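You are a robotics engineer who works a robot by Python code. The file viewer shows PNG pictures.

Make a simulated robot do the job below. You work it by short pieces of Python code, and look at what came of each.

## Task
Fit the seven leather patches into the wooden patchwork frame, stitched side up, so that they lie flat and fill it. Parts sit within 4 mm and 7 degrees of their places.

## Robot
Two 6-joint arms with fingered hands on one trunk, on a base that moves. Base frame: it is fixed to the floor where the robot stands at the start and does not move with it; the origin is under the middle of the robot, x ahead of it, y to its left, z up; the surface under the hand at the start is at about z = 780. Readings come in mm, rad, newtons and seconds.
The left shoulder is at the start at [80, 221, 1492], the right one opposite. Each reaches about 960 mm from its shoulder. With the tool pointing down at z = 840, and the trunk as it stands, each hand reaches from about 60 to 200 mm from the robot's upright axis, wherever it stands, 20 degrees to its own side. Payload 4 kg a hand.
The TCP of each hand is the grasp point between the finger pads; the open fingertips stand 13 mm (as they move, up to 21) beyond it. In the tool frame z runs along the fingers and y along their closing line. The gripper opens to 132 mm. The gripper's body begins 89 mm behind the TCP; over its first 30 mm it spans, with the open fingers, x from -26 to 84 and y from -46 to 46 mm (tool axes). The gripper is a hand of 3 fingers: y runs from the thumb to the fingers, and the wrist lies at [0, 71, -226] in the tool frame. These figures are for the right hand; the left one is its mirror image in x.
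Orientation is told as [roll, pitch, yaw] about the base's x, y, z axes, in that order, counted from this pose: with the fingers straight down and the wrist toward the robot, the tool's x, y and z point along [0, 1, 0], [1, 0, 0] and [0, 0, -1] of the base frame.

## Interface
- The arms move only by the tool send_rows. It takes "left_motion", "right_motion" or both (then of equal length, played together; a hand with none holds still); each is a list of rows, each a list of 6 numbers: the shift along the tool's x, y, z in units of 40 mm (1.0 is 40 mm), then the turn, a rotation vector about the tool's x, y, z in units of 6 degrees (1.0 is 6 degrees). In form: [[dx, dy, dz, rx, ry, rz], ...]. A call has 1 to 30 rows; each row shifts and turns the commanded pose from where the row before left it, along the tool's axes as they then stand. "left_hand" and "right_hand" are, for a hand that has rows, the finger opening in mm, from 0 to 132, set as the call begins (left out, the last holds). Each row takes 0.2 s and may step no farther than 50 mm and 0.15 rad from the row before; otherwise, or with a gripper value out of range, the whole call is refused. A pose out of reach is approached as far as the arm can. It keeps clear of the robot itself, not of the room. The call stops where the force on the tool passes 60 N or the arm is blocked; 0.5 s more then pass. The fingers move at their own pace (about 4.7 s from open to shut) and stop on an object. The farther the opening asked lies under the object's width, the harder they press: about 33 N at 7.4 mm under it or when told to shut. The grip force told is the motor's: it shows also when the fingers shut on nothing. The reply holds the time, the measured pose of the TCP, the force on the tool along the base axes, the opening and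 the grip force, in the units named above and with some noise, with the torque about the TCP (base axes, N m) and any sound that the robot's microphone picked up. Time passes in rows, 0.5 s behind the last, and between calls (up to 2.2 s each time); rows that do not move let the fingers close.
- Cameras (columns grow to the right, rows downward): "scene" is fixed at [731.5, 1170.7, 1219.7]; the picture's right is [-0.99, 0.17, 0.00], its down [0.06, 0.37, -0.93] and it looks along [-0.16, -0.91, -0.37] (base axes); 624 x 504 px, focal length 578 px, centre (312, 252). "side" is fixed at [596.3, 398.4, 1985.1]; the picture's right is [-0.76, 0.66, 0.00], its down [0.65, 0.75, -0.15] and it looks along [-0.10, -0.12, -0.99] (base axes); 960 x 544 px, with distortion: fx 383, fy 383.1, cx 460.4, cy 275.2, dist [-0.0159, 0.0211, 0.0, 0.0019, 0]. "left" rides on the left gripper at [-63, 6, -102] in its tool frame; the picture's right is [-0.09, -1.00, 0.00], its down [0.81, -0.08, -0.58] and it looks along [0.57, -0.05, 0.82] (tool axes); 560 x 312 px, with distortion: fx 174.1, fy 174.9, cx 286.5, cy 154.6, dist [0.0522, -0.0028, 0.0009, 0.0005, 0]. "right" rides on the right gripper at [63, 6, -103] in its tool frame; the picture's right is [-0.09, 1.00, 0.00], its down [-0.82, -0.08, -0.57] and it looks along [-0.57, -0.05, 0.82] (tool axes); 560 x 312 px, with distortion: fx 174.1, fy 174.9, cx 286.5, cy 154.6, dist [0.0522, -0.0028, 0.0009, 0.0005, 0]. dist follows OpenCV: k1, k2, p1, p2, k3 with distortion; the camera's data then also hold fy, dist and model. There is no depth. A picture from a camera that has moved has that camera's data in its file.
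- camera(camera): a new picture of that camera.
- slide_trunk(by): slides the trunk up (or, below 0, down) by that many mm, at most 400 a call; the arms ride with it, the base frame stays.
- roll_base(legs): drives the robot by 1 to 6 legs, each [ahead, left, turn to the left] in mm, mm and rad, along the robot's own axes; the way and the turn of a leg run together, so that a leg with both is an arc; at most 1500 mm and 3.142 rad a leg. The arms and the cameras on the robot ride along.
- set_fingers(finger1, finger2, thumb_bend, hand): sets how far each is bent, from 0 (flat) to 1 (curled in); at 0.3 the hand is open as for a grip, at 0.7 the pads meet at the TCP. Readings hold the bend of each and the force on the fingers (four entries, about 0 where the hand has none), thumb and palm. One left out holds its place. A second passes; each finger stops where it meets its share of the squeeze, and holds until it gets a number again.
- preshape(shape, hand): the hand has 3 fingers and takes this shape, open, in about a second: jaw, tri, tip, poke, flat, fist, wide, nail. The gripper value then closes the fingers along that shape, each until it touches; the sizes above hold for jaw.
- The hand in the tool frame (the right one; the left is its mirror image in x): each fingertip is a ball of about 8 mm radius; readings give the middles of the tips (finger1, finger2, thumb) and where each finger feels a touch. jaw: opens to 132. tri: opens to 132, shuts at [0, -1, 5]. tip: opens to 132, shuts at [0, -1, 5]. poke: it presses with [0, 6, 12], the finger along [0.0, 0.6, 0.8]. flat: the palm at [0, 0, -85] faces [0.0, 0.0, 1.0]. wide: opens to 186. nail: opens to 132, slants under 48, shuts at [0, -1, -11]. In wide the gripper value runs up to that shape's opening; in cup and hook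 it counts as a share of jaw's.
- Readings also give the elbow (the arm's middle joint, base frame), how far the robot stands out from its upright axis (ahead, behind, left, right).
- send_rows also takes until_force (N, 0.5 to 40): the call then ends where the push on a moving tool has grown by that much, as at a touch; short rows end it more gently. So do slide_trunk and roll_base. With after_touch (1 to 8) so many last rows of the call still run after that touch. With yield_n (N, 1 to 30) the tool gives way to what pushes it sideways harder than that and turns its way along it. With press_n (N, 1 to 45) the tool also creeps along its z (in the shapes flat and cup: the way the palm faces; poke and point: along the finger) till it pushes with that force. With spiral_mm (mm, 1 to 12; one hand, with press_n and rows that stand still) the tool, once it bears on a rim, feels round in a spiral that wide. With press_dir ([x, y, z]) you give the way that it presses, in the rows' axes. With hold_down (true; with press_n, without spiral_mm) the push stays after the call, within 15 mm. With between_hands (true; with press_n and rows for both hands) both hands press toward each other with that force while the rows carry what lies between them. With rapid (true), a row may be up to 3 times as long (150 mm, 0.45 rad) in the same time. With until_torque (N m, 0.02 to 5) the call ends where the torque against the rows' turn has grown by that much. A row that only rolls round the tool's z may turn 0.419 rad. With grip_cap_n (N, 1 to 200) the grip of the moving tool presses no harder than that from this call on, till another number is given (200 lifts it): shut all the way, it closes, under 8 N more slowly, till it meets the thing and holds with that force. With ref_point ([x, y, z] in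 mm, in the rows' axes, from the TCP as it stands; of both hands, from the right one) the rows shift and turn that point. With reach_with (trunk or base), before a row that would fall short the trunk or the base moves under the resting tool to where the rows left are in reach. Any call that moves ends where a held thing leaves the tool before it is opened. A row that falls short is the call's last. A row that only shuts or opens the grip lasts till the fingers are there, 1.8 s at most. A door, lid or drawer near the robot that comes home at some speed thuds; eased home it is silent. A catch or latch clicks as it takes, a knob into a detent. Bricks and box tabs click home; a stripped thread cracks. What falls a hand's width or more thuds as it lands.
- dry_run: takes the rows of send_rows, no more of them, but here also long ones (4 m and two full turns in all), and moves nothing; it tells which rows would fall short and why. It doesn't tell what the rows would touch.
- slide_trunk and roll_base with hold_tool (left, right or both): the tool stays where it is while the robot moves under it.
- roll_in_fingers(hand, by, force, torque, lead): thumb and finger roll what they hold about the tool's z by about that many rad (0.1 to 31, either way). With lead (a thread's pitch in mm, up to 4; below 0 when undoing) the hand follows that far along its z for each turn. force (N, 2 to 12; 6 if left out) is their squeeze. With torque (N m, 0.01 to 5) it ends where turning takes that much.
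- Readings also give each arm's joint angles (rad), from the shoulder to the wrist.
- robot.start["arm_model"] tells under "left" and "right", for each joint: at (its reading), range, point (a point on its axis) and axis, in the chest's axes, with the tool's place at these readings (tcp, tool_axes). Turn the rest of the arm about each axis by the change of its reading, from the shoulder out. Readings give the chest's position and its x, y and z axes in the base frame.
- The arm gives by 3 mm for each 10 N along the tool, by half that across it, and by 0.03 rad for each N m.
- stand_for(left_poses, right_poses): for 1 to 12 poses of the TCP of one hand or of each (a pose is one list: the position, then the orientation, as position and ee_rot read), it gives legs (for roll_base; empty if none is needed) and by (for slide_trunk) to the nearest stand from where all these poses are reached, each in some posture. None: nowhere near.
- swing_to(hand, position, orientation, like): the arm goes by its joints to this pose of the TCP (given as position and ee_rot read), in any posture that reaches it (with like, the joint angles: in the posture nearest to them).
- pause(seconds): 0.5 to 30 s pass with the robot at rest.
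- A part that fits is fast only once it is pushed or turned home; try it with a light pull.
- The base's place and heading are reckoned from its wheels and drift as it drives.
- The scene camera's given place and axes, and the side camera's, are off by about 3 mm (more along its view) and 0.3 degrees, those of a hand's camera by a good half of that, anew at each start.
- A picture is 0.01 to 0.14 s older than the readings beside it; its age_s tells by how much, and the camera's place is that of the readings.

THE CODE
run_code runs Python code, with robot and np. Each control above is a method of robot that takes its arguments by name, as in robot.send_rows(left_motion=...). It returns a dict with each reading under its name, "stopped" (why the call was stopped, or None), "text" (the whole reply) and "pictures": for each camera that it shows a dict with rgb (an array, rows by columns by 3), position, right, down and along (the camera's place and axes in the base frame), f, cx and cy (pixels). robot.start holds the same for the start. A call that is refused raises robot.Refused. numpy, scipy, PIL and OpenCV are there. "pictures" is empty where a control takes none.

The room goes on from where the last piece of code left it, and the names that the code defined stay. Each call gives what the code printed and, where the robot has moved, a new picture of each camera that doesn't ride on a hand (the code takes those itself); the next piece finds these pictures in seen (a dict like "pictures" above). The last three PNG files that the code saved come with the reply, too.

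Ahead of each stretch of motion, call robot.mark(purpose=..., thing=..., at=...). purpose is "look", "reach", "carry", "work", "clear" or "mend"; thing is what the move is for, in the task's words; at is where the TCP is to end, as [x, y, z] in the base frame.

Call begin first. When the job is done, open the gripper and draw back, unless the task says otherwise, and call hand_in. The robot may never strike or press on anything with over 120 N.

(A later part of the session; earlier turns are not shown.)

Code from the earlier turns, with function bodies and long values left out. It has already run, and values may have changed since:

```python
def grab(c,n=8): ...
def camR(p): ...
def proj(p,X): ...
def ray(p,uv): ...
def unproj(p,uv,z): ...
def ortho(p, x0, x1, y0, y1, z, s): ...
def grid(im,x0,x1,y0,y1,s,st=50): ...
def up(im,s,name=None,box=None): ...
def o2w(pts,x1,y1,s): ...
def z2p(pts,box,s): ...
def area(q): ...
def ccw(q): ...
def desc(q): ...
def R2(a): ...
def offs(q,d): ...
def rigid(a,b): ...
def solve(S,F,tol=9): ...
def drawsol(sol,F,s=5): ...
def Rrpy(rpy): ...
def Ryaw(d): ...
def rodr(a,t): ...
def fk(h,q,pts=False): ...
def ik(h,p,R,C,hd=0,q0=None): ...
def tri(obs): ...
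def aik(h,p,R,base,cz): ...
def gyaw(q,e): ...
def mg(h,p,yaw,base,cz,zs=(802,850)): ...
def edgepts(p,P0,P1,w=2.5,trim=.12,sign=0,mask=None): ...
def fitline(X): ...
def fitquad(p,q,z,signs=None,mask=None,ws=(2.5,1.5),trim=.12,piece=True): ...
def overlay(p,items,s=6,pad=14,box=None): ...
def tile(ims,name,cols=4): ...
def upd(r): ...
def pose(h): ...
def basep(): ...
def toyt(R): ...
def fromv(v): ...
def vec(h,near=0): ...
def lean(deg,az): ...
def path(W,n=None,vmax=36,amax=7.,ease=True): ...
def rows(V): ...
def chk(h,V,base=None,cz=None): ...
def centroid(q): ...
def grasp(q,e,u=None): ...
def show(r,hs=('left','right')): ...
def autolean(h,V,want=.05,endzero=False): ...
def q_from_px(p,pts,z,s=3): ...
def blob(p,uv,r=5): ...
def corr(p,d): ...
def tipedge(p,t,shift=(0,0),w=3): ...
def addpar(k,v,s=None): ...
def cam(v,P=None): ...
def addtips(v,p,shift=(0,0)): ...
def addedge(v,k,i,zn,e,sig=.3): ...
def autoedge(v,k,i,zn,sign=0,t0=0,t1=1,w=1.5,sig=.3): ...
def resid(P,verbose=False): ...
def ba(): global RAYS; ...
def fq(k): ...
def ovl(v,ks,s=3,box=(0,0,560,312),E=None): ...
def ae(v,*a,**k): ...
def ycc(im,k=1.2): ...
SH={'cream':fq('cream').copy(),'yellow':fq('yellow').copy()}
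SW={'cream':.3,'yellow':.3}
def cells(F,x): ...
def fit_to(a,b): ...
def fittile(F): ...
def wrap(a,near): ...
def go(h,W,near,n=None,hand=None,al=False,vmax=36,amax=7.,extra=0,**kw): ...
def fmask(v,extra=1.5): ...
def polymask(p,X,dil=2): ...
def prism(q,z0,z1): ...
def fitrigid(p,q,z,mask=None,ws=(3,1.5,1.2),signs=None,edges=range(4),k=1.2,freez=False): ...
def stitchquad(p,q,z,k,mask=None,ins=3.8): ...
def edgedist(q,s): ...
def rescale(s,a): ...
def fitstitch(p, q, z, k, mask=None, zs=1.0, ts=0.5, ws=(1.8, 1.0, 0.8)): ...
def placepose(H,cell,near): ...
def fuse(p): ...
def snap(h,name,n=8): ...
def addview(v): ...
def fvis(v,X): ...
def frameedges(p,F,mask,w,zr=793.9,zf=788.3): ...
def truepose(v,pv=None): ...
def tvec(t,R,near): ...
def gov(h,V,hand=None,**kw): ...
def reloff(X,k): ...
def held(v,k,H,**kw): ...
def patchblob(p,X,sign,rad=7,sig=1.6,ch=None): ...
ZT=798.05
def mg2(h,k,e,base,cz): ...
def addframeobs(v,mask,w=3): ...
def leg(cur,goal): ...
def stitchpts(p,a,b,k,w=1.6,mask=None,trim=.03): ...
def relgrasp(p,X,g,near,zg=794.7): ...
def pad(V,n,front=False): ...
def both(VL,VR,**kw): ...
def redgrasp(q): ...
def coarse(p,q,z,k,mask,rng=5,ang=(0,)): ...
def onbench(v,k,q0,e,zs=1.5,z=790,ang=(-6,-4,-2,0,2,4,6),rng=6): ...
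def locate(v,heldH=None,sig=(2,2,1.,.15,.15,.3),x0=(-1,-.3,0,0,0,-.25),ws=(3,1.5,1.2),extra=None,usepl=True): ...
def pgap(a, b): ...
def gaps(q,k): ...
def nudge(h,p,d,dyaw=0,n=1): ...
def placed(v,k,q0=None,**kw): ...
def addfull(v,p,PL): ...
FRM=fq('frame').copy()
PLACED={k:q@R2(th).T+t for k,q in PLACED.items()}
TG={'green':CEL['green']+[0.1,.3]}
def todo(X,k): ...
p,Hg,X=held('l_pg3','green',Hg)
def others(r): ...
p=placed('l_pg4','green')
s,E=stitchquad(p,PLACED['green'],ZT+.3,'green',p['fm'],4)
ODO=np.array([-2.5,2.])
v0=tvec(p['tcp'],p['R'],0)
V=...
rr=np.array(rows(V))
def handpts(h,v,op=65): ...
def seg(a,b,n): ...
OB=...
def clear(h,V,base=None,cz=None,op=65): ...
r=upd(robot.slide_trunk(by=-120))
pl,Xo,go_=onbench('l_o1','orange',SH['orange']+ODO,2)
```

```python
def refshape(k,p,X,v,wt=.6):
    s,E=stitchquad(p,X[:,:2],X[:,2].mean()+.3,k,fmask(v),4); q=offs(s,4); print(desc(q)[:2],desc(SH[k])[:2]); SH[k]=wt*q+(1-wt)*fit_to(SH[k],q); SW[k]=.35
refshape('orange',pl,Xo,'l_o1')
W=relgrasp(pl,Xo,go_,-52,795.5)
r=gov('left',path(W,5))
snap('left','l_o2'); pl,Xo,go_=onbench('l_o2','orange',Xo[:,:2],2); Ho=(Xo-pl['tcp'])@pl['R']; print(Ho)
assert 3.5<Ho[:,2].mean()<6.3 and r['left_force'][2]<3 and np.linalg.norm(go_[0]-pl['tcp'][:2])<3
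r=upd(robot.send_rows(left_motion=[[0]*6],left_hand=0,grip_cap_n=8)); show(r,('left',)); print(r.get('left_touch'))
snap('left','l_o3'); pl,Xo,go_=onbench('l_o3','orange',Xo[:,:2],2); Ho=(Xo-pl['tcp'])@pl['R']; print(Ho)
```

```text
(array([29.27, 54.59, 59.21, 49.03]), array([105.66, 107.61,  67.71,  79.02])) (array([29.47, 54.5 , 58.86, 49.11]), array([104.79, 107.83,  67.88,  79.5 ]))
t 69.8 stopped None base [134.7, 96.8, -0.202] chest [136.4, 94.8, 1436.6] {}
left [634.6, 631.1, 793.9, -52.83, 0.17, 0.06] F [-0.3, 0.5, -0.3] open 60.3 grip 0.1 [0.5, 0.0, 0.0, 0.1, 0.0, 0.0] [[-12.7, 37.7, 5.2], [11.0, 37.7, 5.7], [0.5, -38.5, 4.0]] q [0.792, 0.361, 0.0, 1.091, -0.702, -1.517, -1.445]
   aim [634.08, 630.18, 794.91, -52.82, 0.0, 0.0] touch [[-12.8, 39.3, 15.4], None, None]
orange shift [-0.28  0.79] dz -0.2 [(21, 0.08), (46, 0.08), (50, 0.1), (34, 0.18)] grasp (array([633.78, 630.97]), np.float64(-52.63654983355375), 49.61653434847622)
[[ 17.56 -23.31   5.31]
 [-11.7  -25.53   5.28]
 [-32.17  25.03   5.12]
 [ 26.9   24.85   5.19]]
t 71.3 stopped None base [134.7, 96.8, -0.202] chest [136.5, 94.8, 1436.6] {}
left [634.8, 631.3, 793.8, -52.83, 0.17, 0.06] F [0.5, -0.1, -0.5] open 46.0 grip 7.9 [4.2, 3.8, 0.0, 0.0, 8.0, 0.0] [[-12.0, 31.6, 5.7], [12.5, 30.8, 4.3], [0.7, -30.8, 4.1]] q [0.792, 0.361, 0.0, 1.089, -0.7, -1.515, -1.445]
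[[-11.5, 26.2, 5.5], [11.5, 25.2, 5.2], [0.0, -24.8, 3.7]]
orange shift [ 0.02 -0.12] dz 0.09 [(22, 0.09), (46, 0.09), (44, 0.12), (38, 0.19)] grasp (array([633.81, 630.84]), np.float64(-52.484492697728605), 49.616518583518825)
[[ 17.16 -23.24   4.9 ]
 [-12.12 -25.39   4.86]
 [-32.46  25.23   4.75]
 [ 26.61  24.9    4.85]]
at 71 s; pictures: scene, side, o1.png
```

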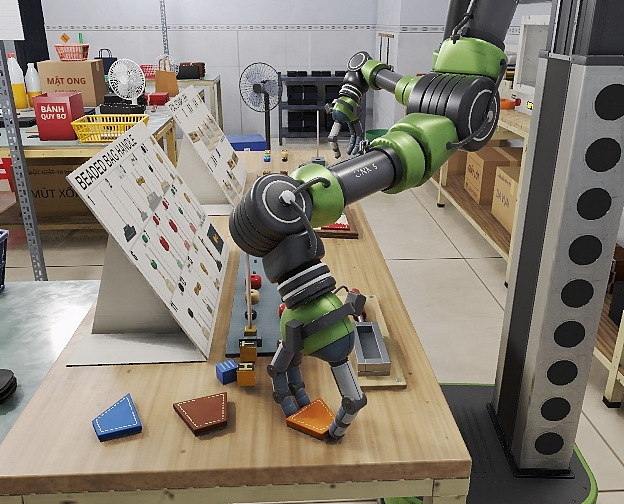

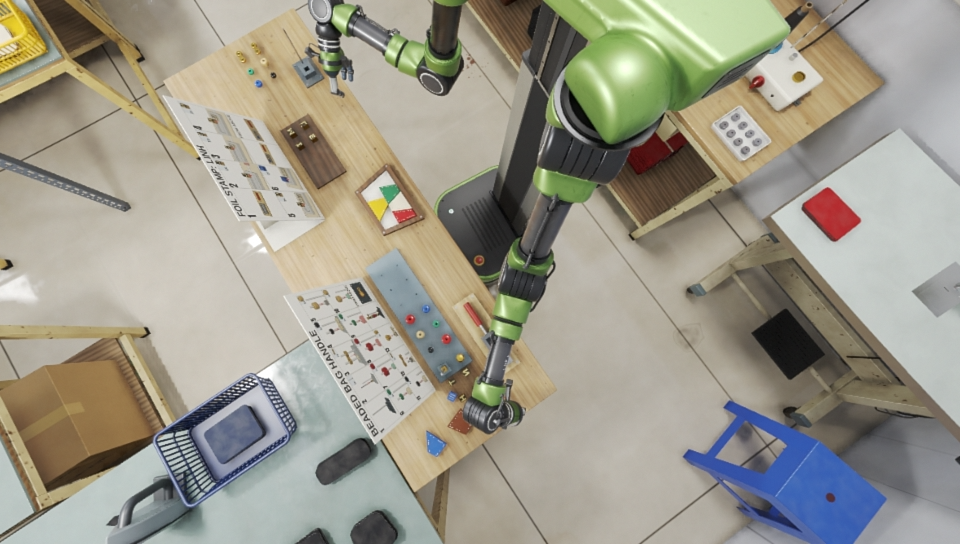

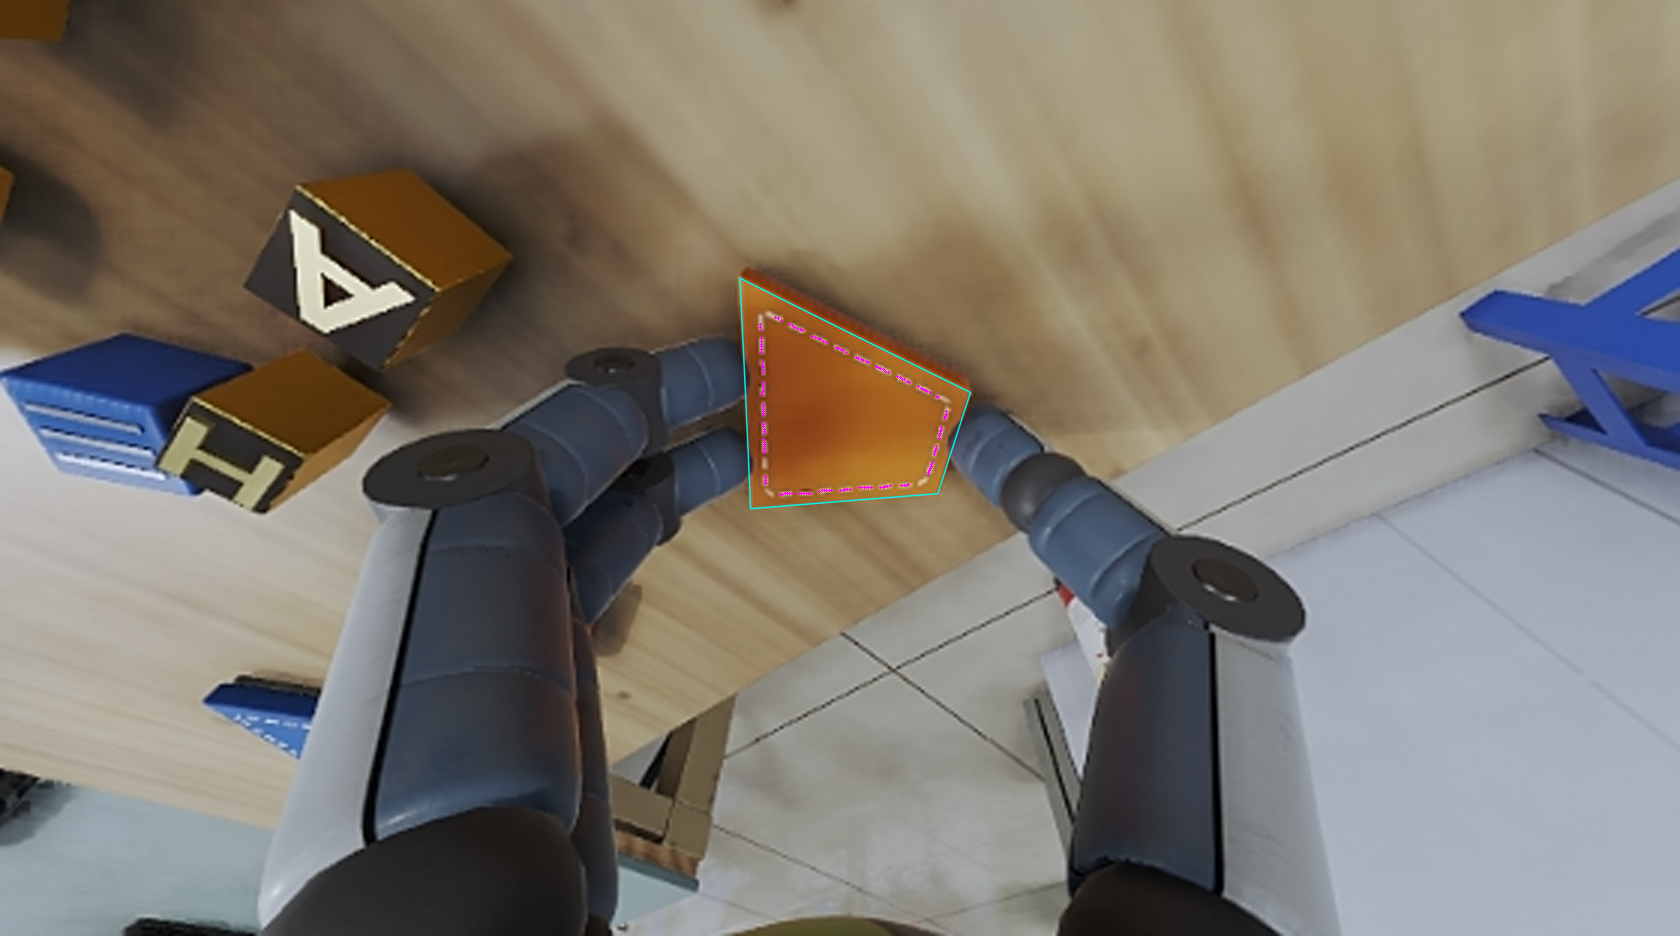

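```python
XT,CEL=fittile(FRM); TG['orange']=CEL['orange']+[0,.2]
tp,yw=placepose(Ho,TG['orange'],-187); tp=tp+[1,0]; print(tp,yw)
v0=tvec(pl['tcp'],pl['R'],-52)
V=path([v0,[v0[0]-2,v0[1],826,v0[3]-1],[600,560,858,-72],[555,300,858,-130],[tp[0]+6,tp[1]+25,843,yw+3],[*tp,828,yw],[*tp,813,yw]],27,vmax=42); chk('left',V); clear('left',V,op=50)
rr=np.array(rows(V)); print(np.linalg.norm(rr[:,:3],axis=1).max()*40,np.radians(np.linalg.norm(rr[:,3:],axis=1).max()*6))
robot.mark(purpose='carry',thing='orange leather patch',at=[float(tp[0]),float(tp[1]),809.])
r=gov('left',V)
snap('left','l_po1'); p,Ho,X=held('l_po1','orange',Ho); print(tvec(p['tcp'],p['R'],-187),gaps(X[:,:2],'orange'),gaps(fit_to(SH['orange'],TG['orange']),'orange'))
```

```text
gaps [0.05, 0.92] {'blue': 0.8, 'yellow': 0.1, 'brown': 0.4, 'red': 0.2, 'cream': 0.1, 'green': 0.1, 'orange': 0.2}
[ 461.98 -146.15] -187.1607383269743
left 27 margin 0.47 0.44 0.40 0.38 0.39 0.42 0.45 0.48 0.51 0.54 0.57 0.55 0.52 0.50 0.48 0.48 0.49 0.52 0.51 0.50 0.49 0.49 0.51 0.53 0.57 0.62 0.67 0.69
clear {'rod': 72, 'sign1': 143, 'sign2': 172, 'letters': 21, 'cube': 77, 'holder': 32, 'beads': 32}
39.60001763707163 0.11519226907711005
t 78.0 stopped None base [134.7, 96.8, -0.202] chest [137.5, 93.6, 1436.6] {}
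left [461.9, -145.1, 814.0, 173.09, -0.01, -0.11] F [0.4, -0.4, -0.3] open 45.6 grip 7.8 [4.3, 4.0, 0.0, 0.0, 8.1, 0.0] [[-12.0, 31.6, 5.7], [12.5, 30.8, 4.3], [0.7, -30.8, 4.1]] q [-1.065, 0.188, 0.0, 1.388, -0.654, -1.304, -1.902]
   aim [461.98, -146.15, 813.0, -187.16, 0.0, 0.0] touch [[-11.9, 25.3, 4.8], [10.3, 24.6, 4.7], [0.5, -25.4, 3.9]]
locate [-1.01  0.23 -1.14 -0.12 -0.1  -0.09] sd [0.09 0.1  0.19 0.09 0.12 0.07] pts 6 0:-0.0 0:0.0 1:-0.4 1:-0.1 c3:-1.1 y0:-0.9 y1:0.3 y3:-0.2 g0:0.0 g1:0.1 g2:-0.1 g3:-0.3 cost 16.9
orange in-hand change [ 0.25 -0.18 -0.21  0.57 -0.86  0.4 ] [(17, 0.1), (49, 0.05), (49, 0.13), (31, 0.17)] 
  OFFSET [0.11 1.35 0.55] z [807.88 808.25 807.79 807.11] wall gaps [2.61, 31.03, 0.72, 1.2]
[ 460.83 -144.81  812.78 -187.     -0.2    -0.18] {'green': 0.21, 'wallR': 1.85, 'wallNear': 0.72} {'green': 1.33, 'wallR': 0.98, 'wallNear': 0.96}
at 78 s; pictures: scene, side, o1.png
```

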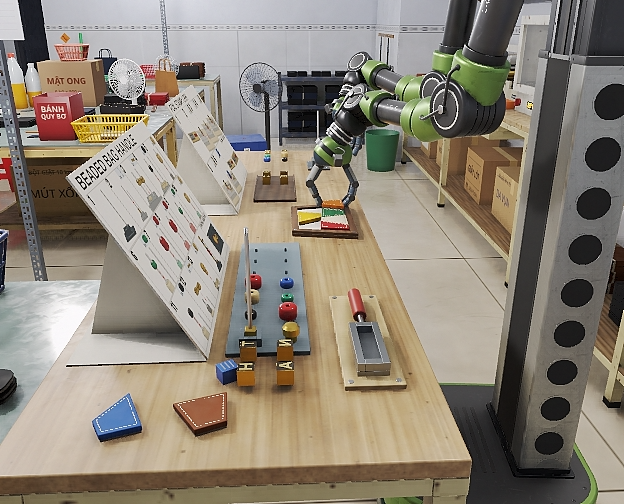

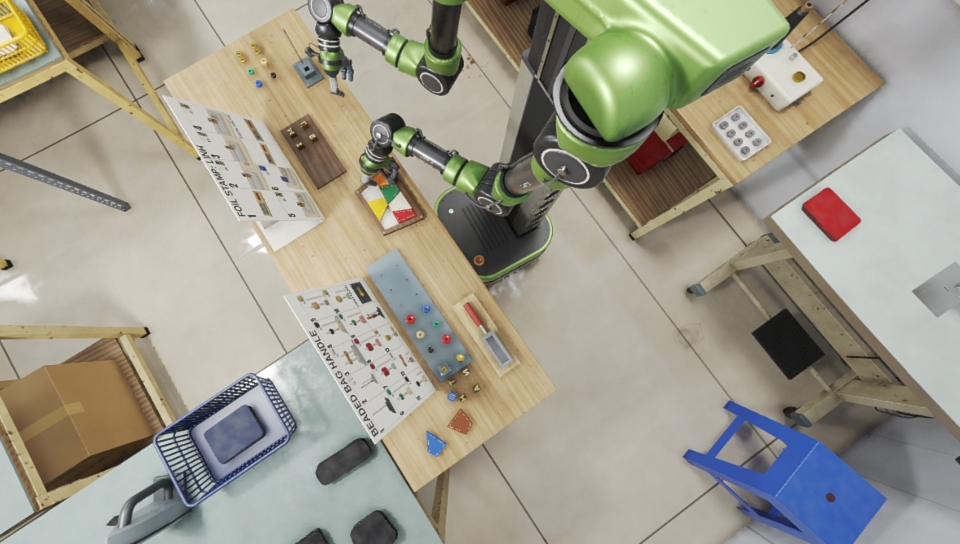

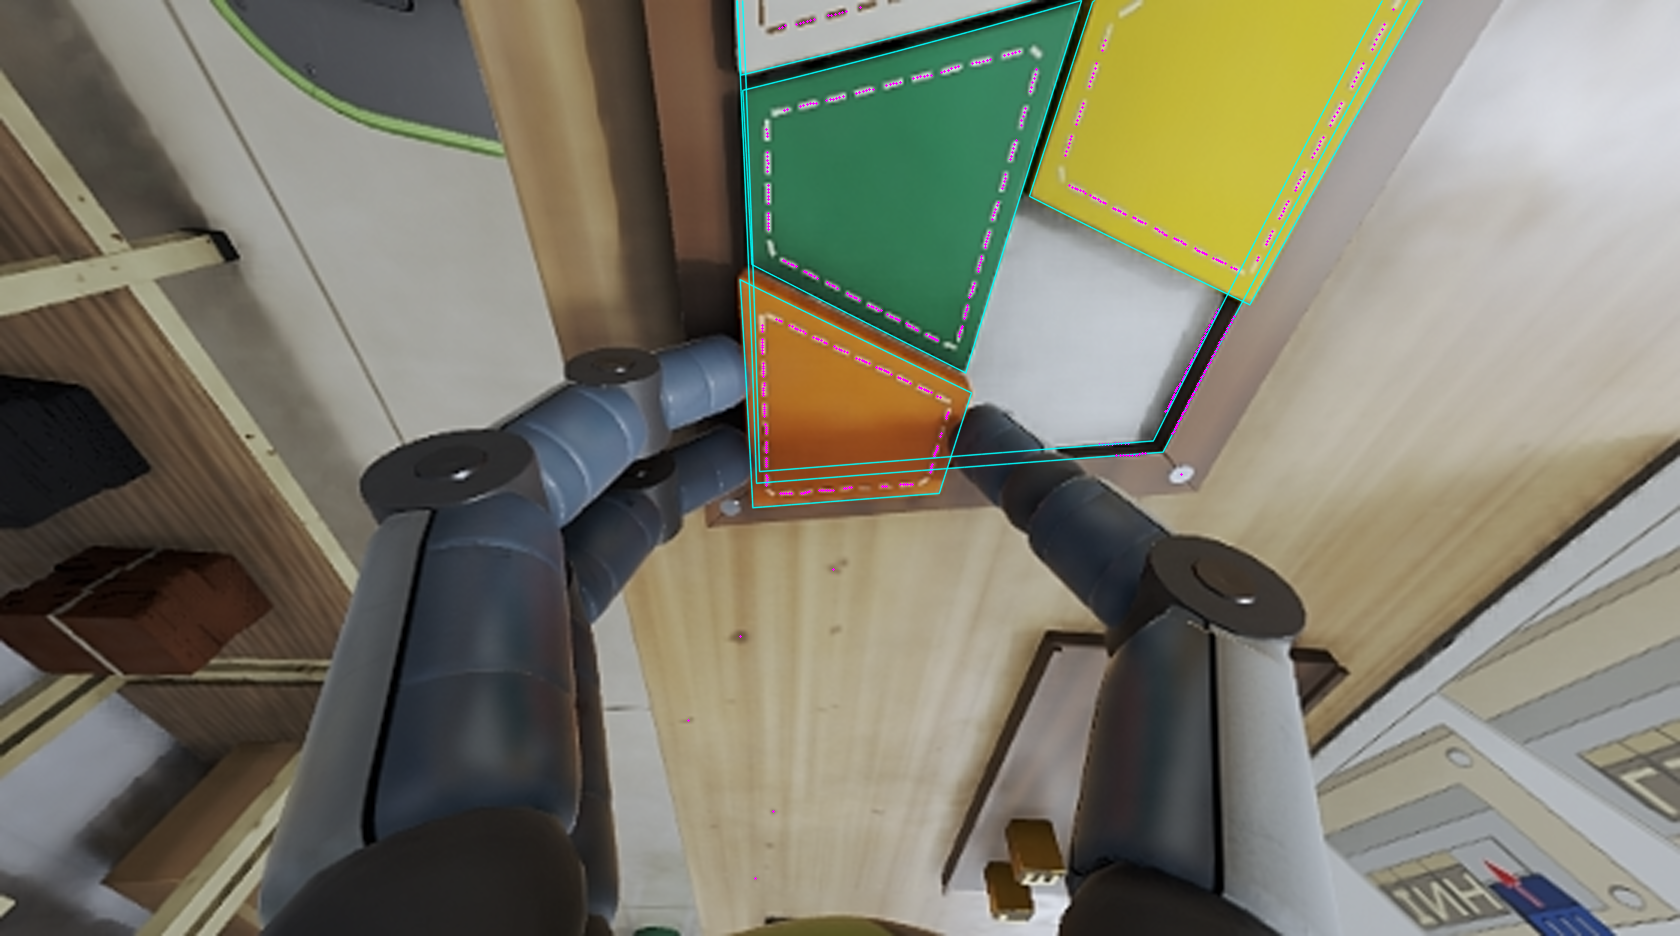

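```python
def refit(p,ks,commit=True):
    for k in ks:
        X,E,x,info=fitstitch(p,PLACED[k],ZT,k,p['hm'],zs=.01,ts=.01); print(k,'moved',x[[0,1,5]],'offset',reloff(X,k),info)
        if commit: PLACED[k]=X[:,:2]
refit(p,['yellow','green'],False)
keep=PLACED.pop('yellow'); p2=locate('l_po1',Ho,extra=keep); PLACED['yellow']=keep; refit(p2,['yellow'])
p,Ho,X=held('l_po1','orange',Ho); TG['orange']=CEL['orange']+[0.05,.1]
d,dy=todo(X,'orange'); print(d,dy); assert np.linalg.norm(d)<3
v=tvec(p['tcp'],p['R'],-187)
r=gov('left',np.array([v,v+[*d,-.4,dy,0,0],v+[*d,-2,dy,0,0],v+[*d,809.7-v[2],dy,0,0]]))
snap('left','l_po2'); p,Ho,X=held('l_po2','orange',Ho); print(tvec(p['tcp'],p['R'],-187),gaps(X[:,:2],'orange'))
```

```text
yellow moved [0.22 0.47 0.17] offset [ 0.28  0.89 -0.23] [(53, 0.05), (41, 0.11), None, (20, 0.14)]
green moved [-0.05 -0.12 -0.18] offset [ 0.07 -0.34  0.12] [(21, 0.11), (47, 0.15), (57, 0.09), (48, 0.13)]
locate [-0.95  0.35 -0.85 -0.03 -0.04 -0.12] sd [0.1  0.09 0.2  0.09 0.11 0.07] pts 6 0:-0.0 0:0.0 1:-0.3 1:0.1 c3:-1.4 g0:0.2 g1:-0.0 g2:0.2 g3:-0.2 cost 7.6
yellow moved [0.47 0.51 0.1 ] offset [ 0.53  0.93 -0.3 ] [(53, 0.06), (43, 0.14), None, (20, 0.23)]
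locate [-0.93  0.34 -0.85 -0.03 -0.01 -0.13] sd [0.09 0.08 0.18 0.08 0.11 0.06] pts 6 0:-0.1 0:0.1 1:-0.3 1:0.1 c3:-1.4 g0:0.0 g1:-0.0 g2:0.1 g3:-0.2 y0:-0.0 y1:0.1 y3:0.2 cost 8.3
orange in-hand change [-0.   -0.01 -0.05  0.63 -0.83  0.02] [(17, 0.11), (49, 0.05), (49, 0.13), (31, 0.17)] 
  OFFSET [0.18 1.47 0.54] z [808.12 808.52 808.12 807.37] wall gaps [2.72, 31.14, 0.79, 1.24]
[-0.13 -1.37] -0.5372092528601067
t 79.1 stopped None base [134.7, 96.8, -0.202] chest [137.5, 93.7, 1436.6] {}
left [461.6, -147.3, 810.6, 172.17, -0.02, -0.11] F [-0.2, 0.1, 0.7] open 46.1 grip 7.9 [3.9, 4.6, 0.0, 0.0, 8.2, 0.0] [[-12.0, 31.6, 5.7], [12.5, 30.8, 4.3], [0.7, -30.8, 4.1]] q [-1.066, 0.192, 0.0, 1.374, -0.653, -1.29, -1.909]
   aim [460.78, -146.07, 809.7, -187.57, -0.1, -0.1] touch [[-12.3, 26.3, 4.8], [11.2, 25.1, 5.1], [0.9, -24.9, 4.1]]
locate [-1.    1.11 -1.13  0.04  0.02 -0.11] sd [0.09 0.08 0.17 0.08 0.11 0.06] pts 6 0:0.0 0:0.1 1:-0.3 1:0.1 g0:0.2 g1:-0.1 g2:0.2 g3:0.2 y0:0.2 y1:0.1 y3:0.2 cost 5.9
orange in-hand change [ 0.03  0.03  0.13  0.03 -0.22 -0.  ] [(18, 0.1), (47, 0.04), (49, 0.11), (38, 0.22)] 
  OFFSET [-0.54  0.16 -0.3 ] z [805.42 805.45 805.29 805.23] wall gaps [1.16, 29.47, 0.7, 0.29]
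[ 460.17 -146.06  810.24 -187.86    0.06    0.01] {'green': 1.45, 'wallR': 1.12, 'wallNear': 0.29}
at 79 s; pictures: scene, side, o1.png
```

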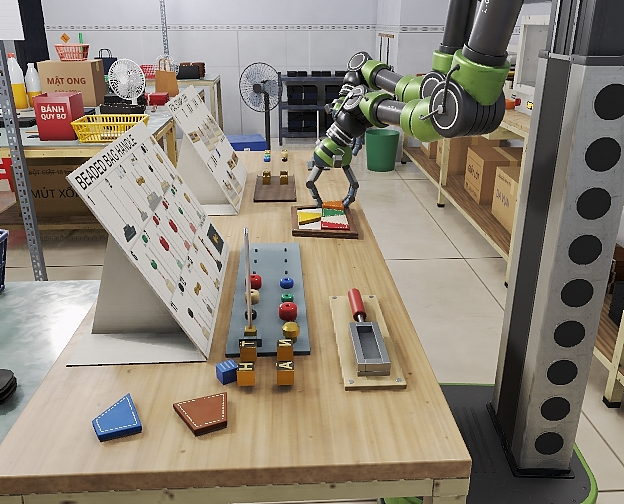

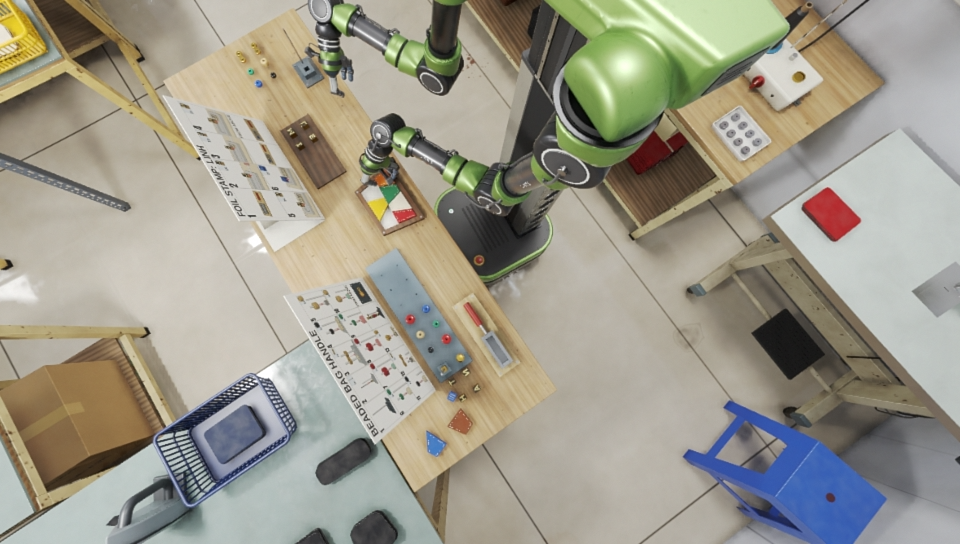

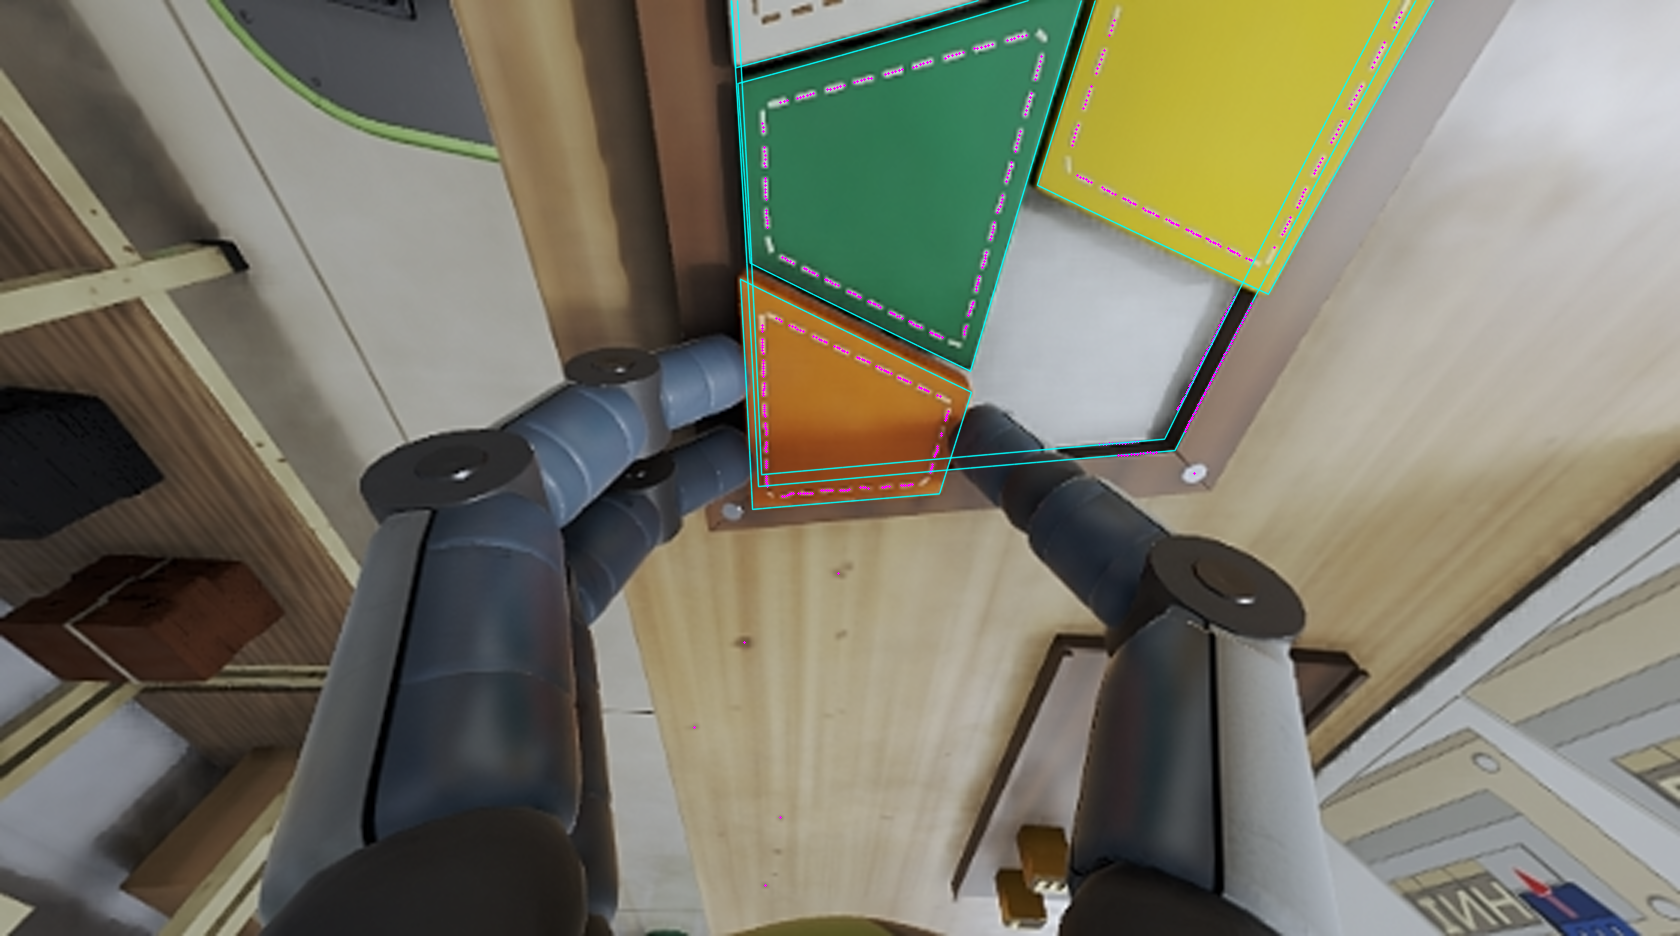

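```python
robot.mark(purpose='clear',thing='orange leather patch',at=[460.2,-146.1,810.2])
r=upd(robot.send_rows(left_motion=[[0]*6],left_hand=57)); show(r,('left',)); print(others(r))
snap('left','l_po3'); p=placed('l_po3','orange')
```

```text
t 80.2 stopped None base [134.7, 96.8, -0.202] chest [137.5, 93.7, 1436.6] {}
left [461.7, -147.4, 810.6, 172.17, -0.02, -0.11] F [0.7, -0.1, -0.4] open 56.0 grip 0.0 [0.0, 0.0, 0.0, 0.1, 0.0, 0.0] [[-11.8, 36.9, 4.0], [12.0, 36.3, 5.2], [-0.2, -36.9, 3.4]] q [-1.066, 0.192, 0.0, 1.374, -0.653, -1.29, -1.909]
[]
locate [-1.06  1.03 -1.29  0.03  0.01 -0.13] sd [0.08 0.08 0.15 0.08 0.1  0.06] pts 7 0:0.0 0:0.1 1:-0.3 1:0.1 g0:0.2 g1:-0.1 g2:0.2 g3:0.2 y0:0.2 y1:0.1 y3:0.2 cost 6.4
orange free fit: z [798.04 797.8  797.33 797.83] off [-0.82 -0.99 -0.36] [(22, 0.09), (49, 0.08), (49, 0.09), (39, 0.24)]
orange flat fit: OFFSET [-0.77 -0.85 -0.51] [(22, 0.12), (48, 0.08), (50, 0.11), (40, 0.25)] {'green': 2.31, 'wallR': 0.09, 'wallNear': 0.08}
at 80 s; pictures: scene, side, o1.png
```

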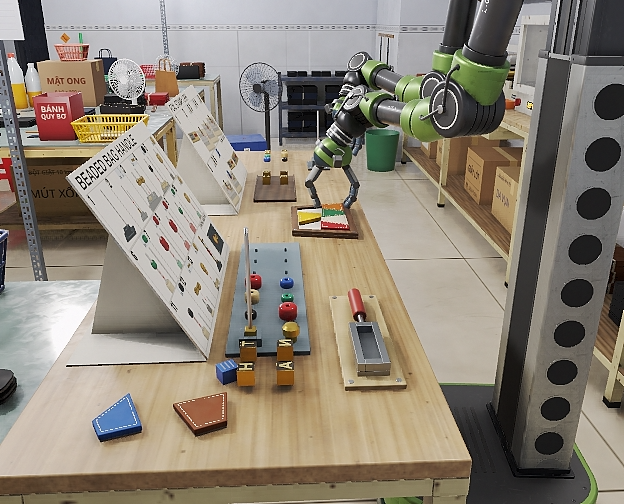

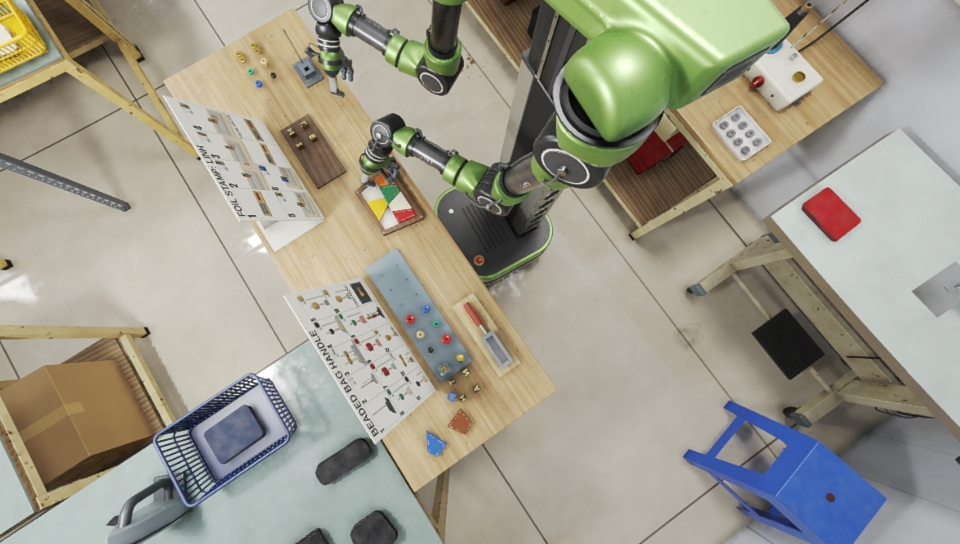

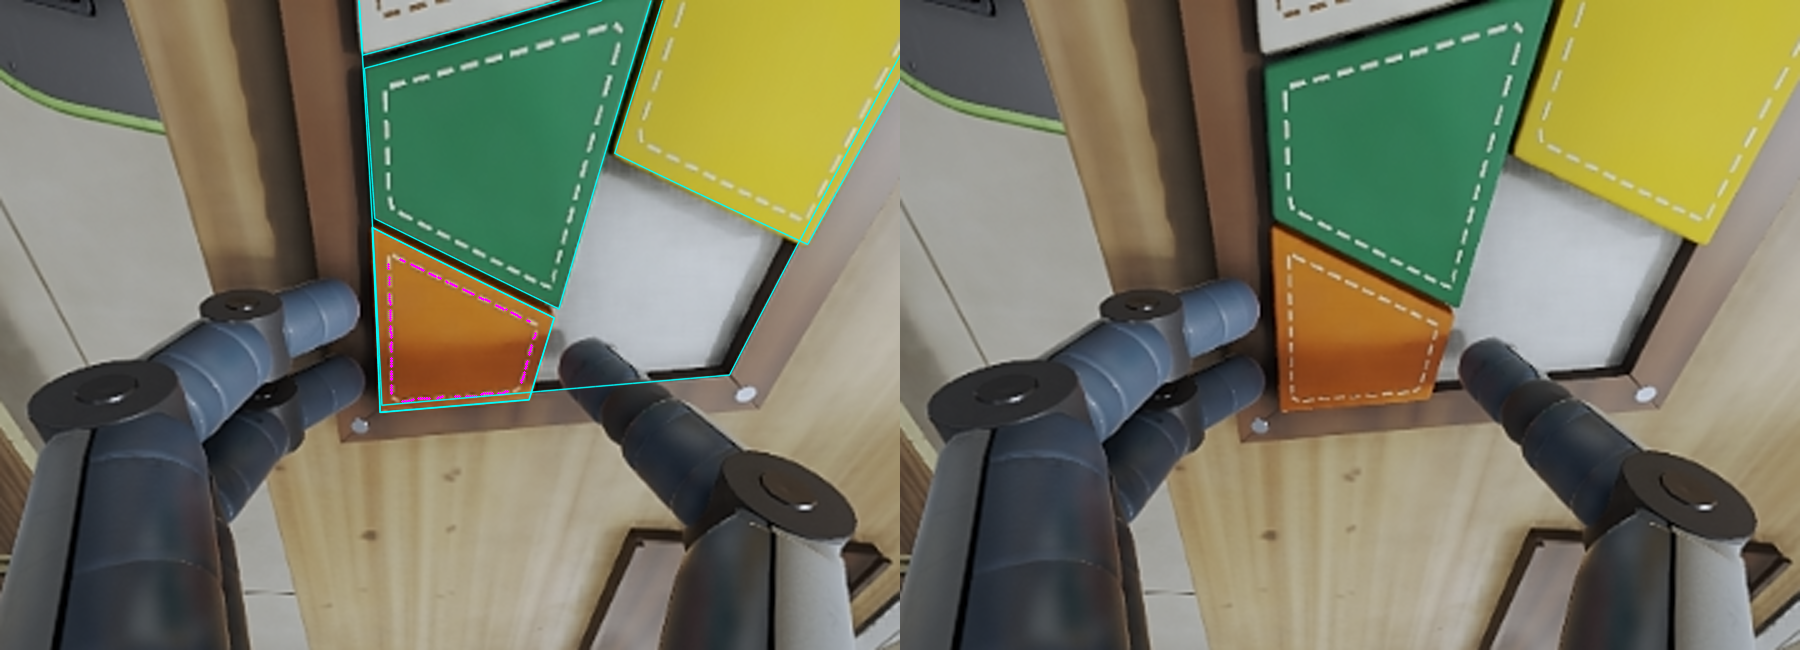

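```python
s,E=stitchquad(p,PLACED['orange'],ZT+.3,'orange',p['fm'],4); print(desc(offs(s,4))[:2]); PLACED['orange']=(offs(s,4)+PLACED['orange'])/2
ODO=np.array([-1.8,2.3]); gb=grasp(SH['brown']+ODO,1); print(gb)
v0=tvec(p['tcp'],p['R'],-187)
V=path([v0,[v0[0]+1,v0[1]+6,836,v0[3]+1],[555,290,862,-135],[610,545,872,-103],[700,608,868,-86],[gb[0][0]-3,gb[0][1]+2,848,gb[1]],[*gb[0],824,gb[1]]],28,vmax=42); chk('left',V); assert clear('left',V)>10
rr=np.array(rows(V)); print(np.linalg.norm(rr[:,:3],axis=1).max()*40,np.radians(np.linalg.norm(rr[:,3:],axis=1).max()*6))
clear('left',path([[*gb[0],824,gb[1]],[*gb[0],795,gb[1]]]))
robot.mark(purpose='reach',thing='brown leather patch',at=[float(gb[0][0]),float(gb[0][1]),795.])
r=gov('left',V,hand=66)
snap('left','l_b1'); pl,Xb,gb=onbench('l_b1','brown',SH['brown']+ODO,1); print(tvec(pl['tcp'],pl['R'],-79))
```

```text
(array([29.63, 54.28, 58.83, 48.97]), array([104.9 , 107.64,  68.07,  79.39]))
(array([762.39, 595.79]), np.float64(-78.7749646628464), 55.84214105757023, array([32.54, 32.54, 12.42, 50.38, 65.92]))
left 28 margin 0.70 0.67 0.61 0.56 0.52 0.49 0.48 0.47 0.48 0.50 0.52 0.50 0.48 0.47 0.47 0.48 0.49 0.51 0.55 0.60 0.66 0.67 0.64 0.63 0.61 0.59 0.61 0.56 0.53
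clear {'rod': 60, 'sign1': 61, 'sign2': 169, 'letters': 7, 'cube': 24, 'holder': 37, 'beads': 42}
Traceback (most recent call last):
  File "code61", line 5, in <module>
    V=path([v0,[v0[0]+1,v0[1]+6,836,v0[3]+1],[555,290,862,-135],[610,545,872,-103],[700,608,868,-86],[gb[0][0]-3,gb[0][1]+2,848,gb[1]],[*gb[0],824,gb[1]]],28,vmax=42); chk('left',V); assert clear('left',V)>10
                                                                                                                                                                                              ^^^^^^^^^^^^^^^^^^
AssertionError
at 80 s; pictures: none, as the robot has not moved
```

```python
_hp=handpts; HOLD=False
def handpts(h,v,op=65): S_=_hp(h,v,op); return S_ if HOLD else S_[:-5]
assert clear('left',V)>10
clear('left',path([[*gb[0],824,gb[1]],[*gb[0],795,gb[1]]]))
robot.mark(purpose='reach',thing='brown leather patch',at=[float(gb[0][0]),float(gb[0][1]),795.])
r=gov('left',V,hand=66)
snap('left','l_b1'); pl,Xb,gb=onbench('l_b1','brown',SH['brown']+ODO,1); print(tvec(pl['tcp'],pl['R'],-79))
```

```text
clear {'rod': 60, 'sign1': 61, 'sign2': 169, 'letters': 28, 'cube': 24, 'holder': 40, 'beads': 44}
clear {'rod': 43, 'sign1': 52, 'sign2': 593, 'letters': 28, 'cube': 15, 'holder': 139, 'beads': 97}
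t 86.8 stopped None base [134.7, 96.8, -0.202] chest [135.9, 94.9, 1436.8] {}
left [761.9, 595.4, 825.0, -78.95, -0.0, -0.29] F [0.3, 0.1, -0.2] open 65.5 grip 0.1 [0.1, 0.0, 0.0, 0.0, 0.0, 0.0] [[-11.8, 41.1, 5.1], [12.4, 40.5, 5.3], [-0.5, -41.5, 3.5]] q [0.628, 0.562, 0.0, 0.859, -0.703, -1.302, -1.644]
   aim [762.39, 595.79, 824.0, -78.77, 0.0, 0.0] touch None
brown shift [ 0.11 -0.  ] dz 2.22 [(49, 0.13), (56, 0.12), (46, 0.16), (30, 0.19)] grasp (array([762.5 , 595.79]), np.float64(-78.55328566695276), 55.84180222471972)
[761.44 595.41 824.37 -78.9    0.01  -0.35]
at 87 s; pictures: scene, side, o1.png
```

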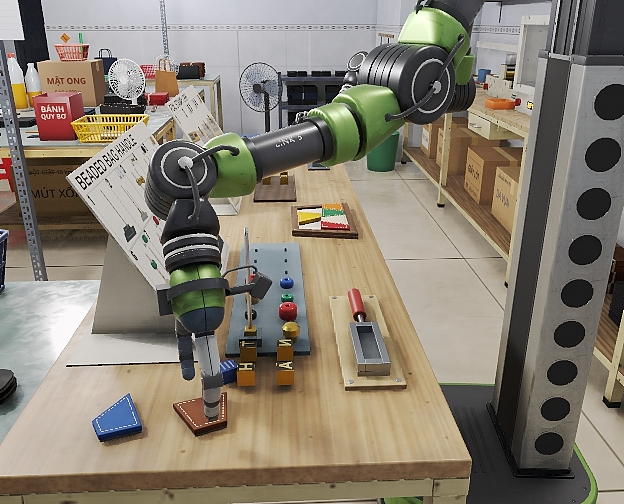

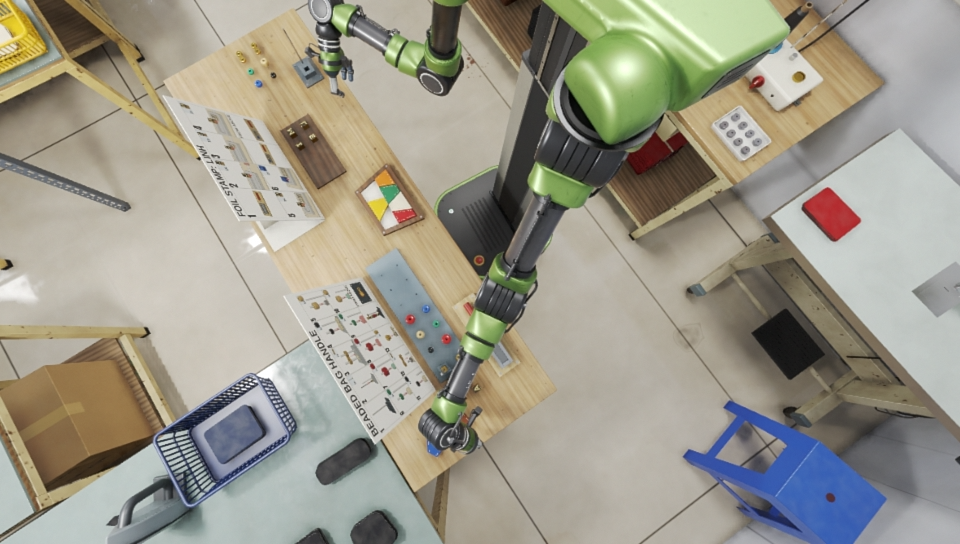

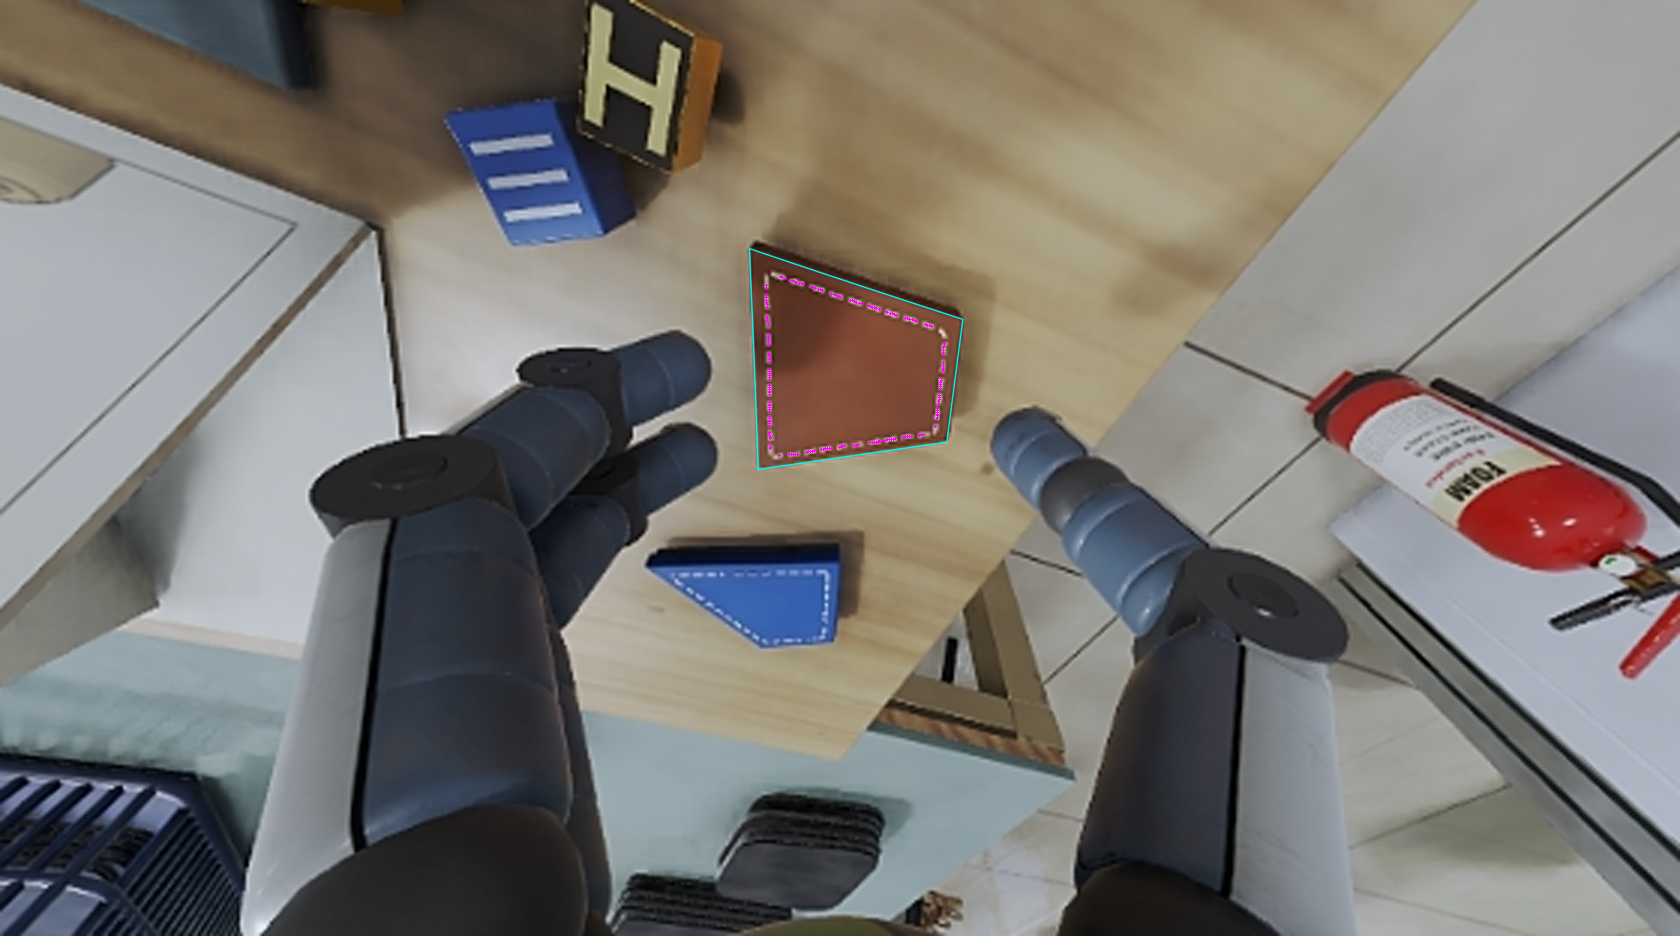

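```python
refshape('brown',pl,Xb,'l_b1')
W=relgrasp(pl,Xb,gb,-79,794.6)
r=gov('left',path(W,5))
snap('left','l_b2'); pl,Xb,gb=onbench('l_b2','brown',Xb[:,:2],1); Hb=(Xb-pl['tcp'])@pl['R']; print(Hb)
assert 3.2<Hb[:,2].mean()<5.6 and r['left_force'][2]<2.5 and np.linalg.norm(gb[0]-pl['tcp'][:2])<3
r=upd(robot.send_rows(left_motion=[[0]*6],left_hand=0,grip_cap_n=8)); show(r,('left',)); print(r.get('left_touch'))
snap('left','l_b3'); pl,Xb,gb=onbench('l_b3','brown',Xb[:,:2],1); Hb=(Xb-pl['tcp'])@pl['R']; print(Hb)
```

```text
(array([56.04, 65.7 , 59.44, 37.23]), array([107.63,  76.68,  74.72, 100.97])) (array([55.65, 65.92, 59.32, 38.08]), array([107.42,  77.1 ,  74.82, 100.66]))
t 88.4 stopped None base [134.7, 96.8, -0.202] chest [135.9, 95.0, 1436.8] {}
left [761.9, 595.8, 796.2, -78.38, 0.12, 0.26] F [0.3, -0.7, 0.2] open 65.5 grip 0.1 [0.1, 0.0, 0.1, 0.0, 0.0, 0.0] [[-11.8, 41.1, 5.1], [12.4, 40.5, 5.3], [-0.5, -41.5, 3.5]] q [0.625, 0.625, 0.0, 0.661, -0.737, -1.216, -1.548]
   aim [762.5, 595.79, 796.84, -78.55, 0.0, 0.0] touch None
brown shift [0.13 0.68] dz 1.65 [(50, 0.08), (54, 0.14), (52, 0.19), (31, 0.07)] grasp (array([762.61, 596.47]), np.float64(-78.37823879223595), 55.943744967453576)
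[[-19.2  -27.34   4.31]
 [-31.92  27.08   4.31]
 [ 33.86  27.09   4.1 ]
 [ 18.26 -30.22   4.19]]
t 89.6 stopped None base [134.7, 96.8, -0.202] chest [136.0, 95.0, 1436.8] {}
left [761.9, 595.8, 796.1, -78.38, 0.11, 0.32] F [-0.5, 0.1, 0.1] open 53.1 grip 7.8 [3.5, 3.4, 0.0, 0.0, 7.0, 0.1] [[-12.0, 34.9, 4.7], [11.5, 35.2, 5.1], [0.9, -34.9, 3.6]] q [0.625, 0.625, 0.0, 0.661, -0.737, -1.216, -1.548]
[[-11.7, 29.6, 5.1], [10.3, 28.6, 5.4], [0.9, -28.2, 4.2]]
brown shift [-0.19 -1.15] dz 1.96 [(48, 0.09), (60, 0.12), (49, 0.2), (31, 0.13)] grasp (array([762.42, 595.32]), np.float64(-78.67847304236375), 55.94290450062886)
[[-19.45 -26.4    3.69]
 [-32.47  27.95   3.84]
 [ 33.32  28.31   3.94]
 [ 18.02 -29.08   3.74]]
at 90 s; pictures: scene, side, o1.png
```

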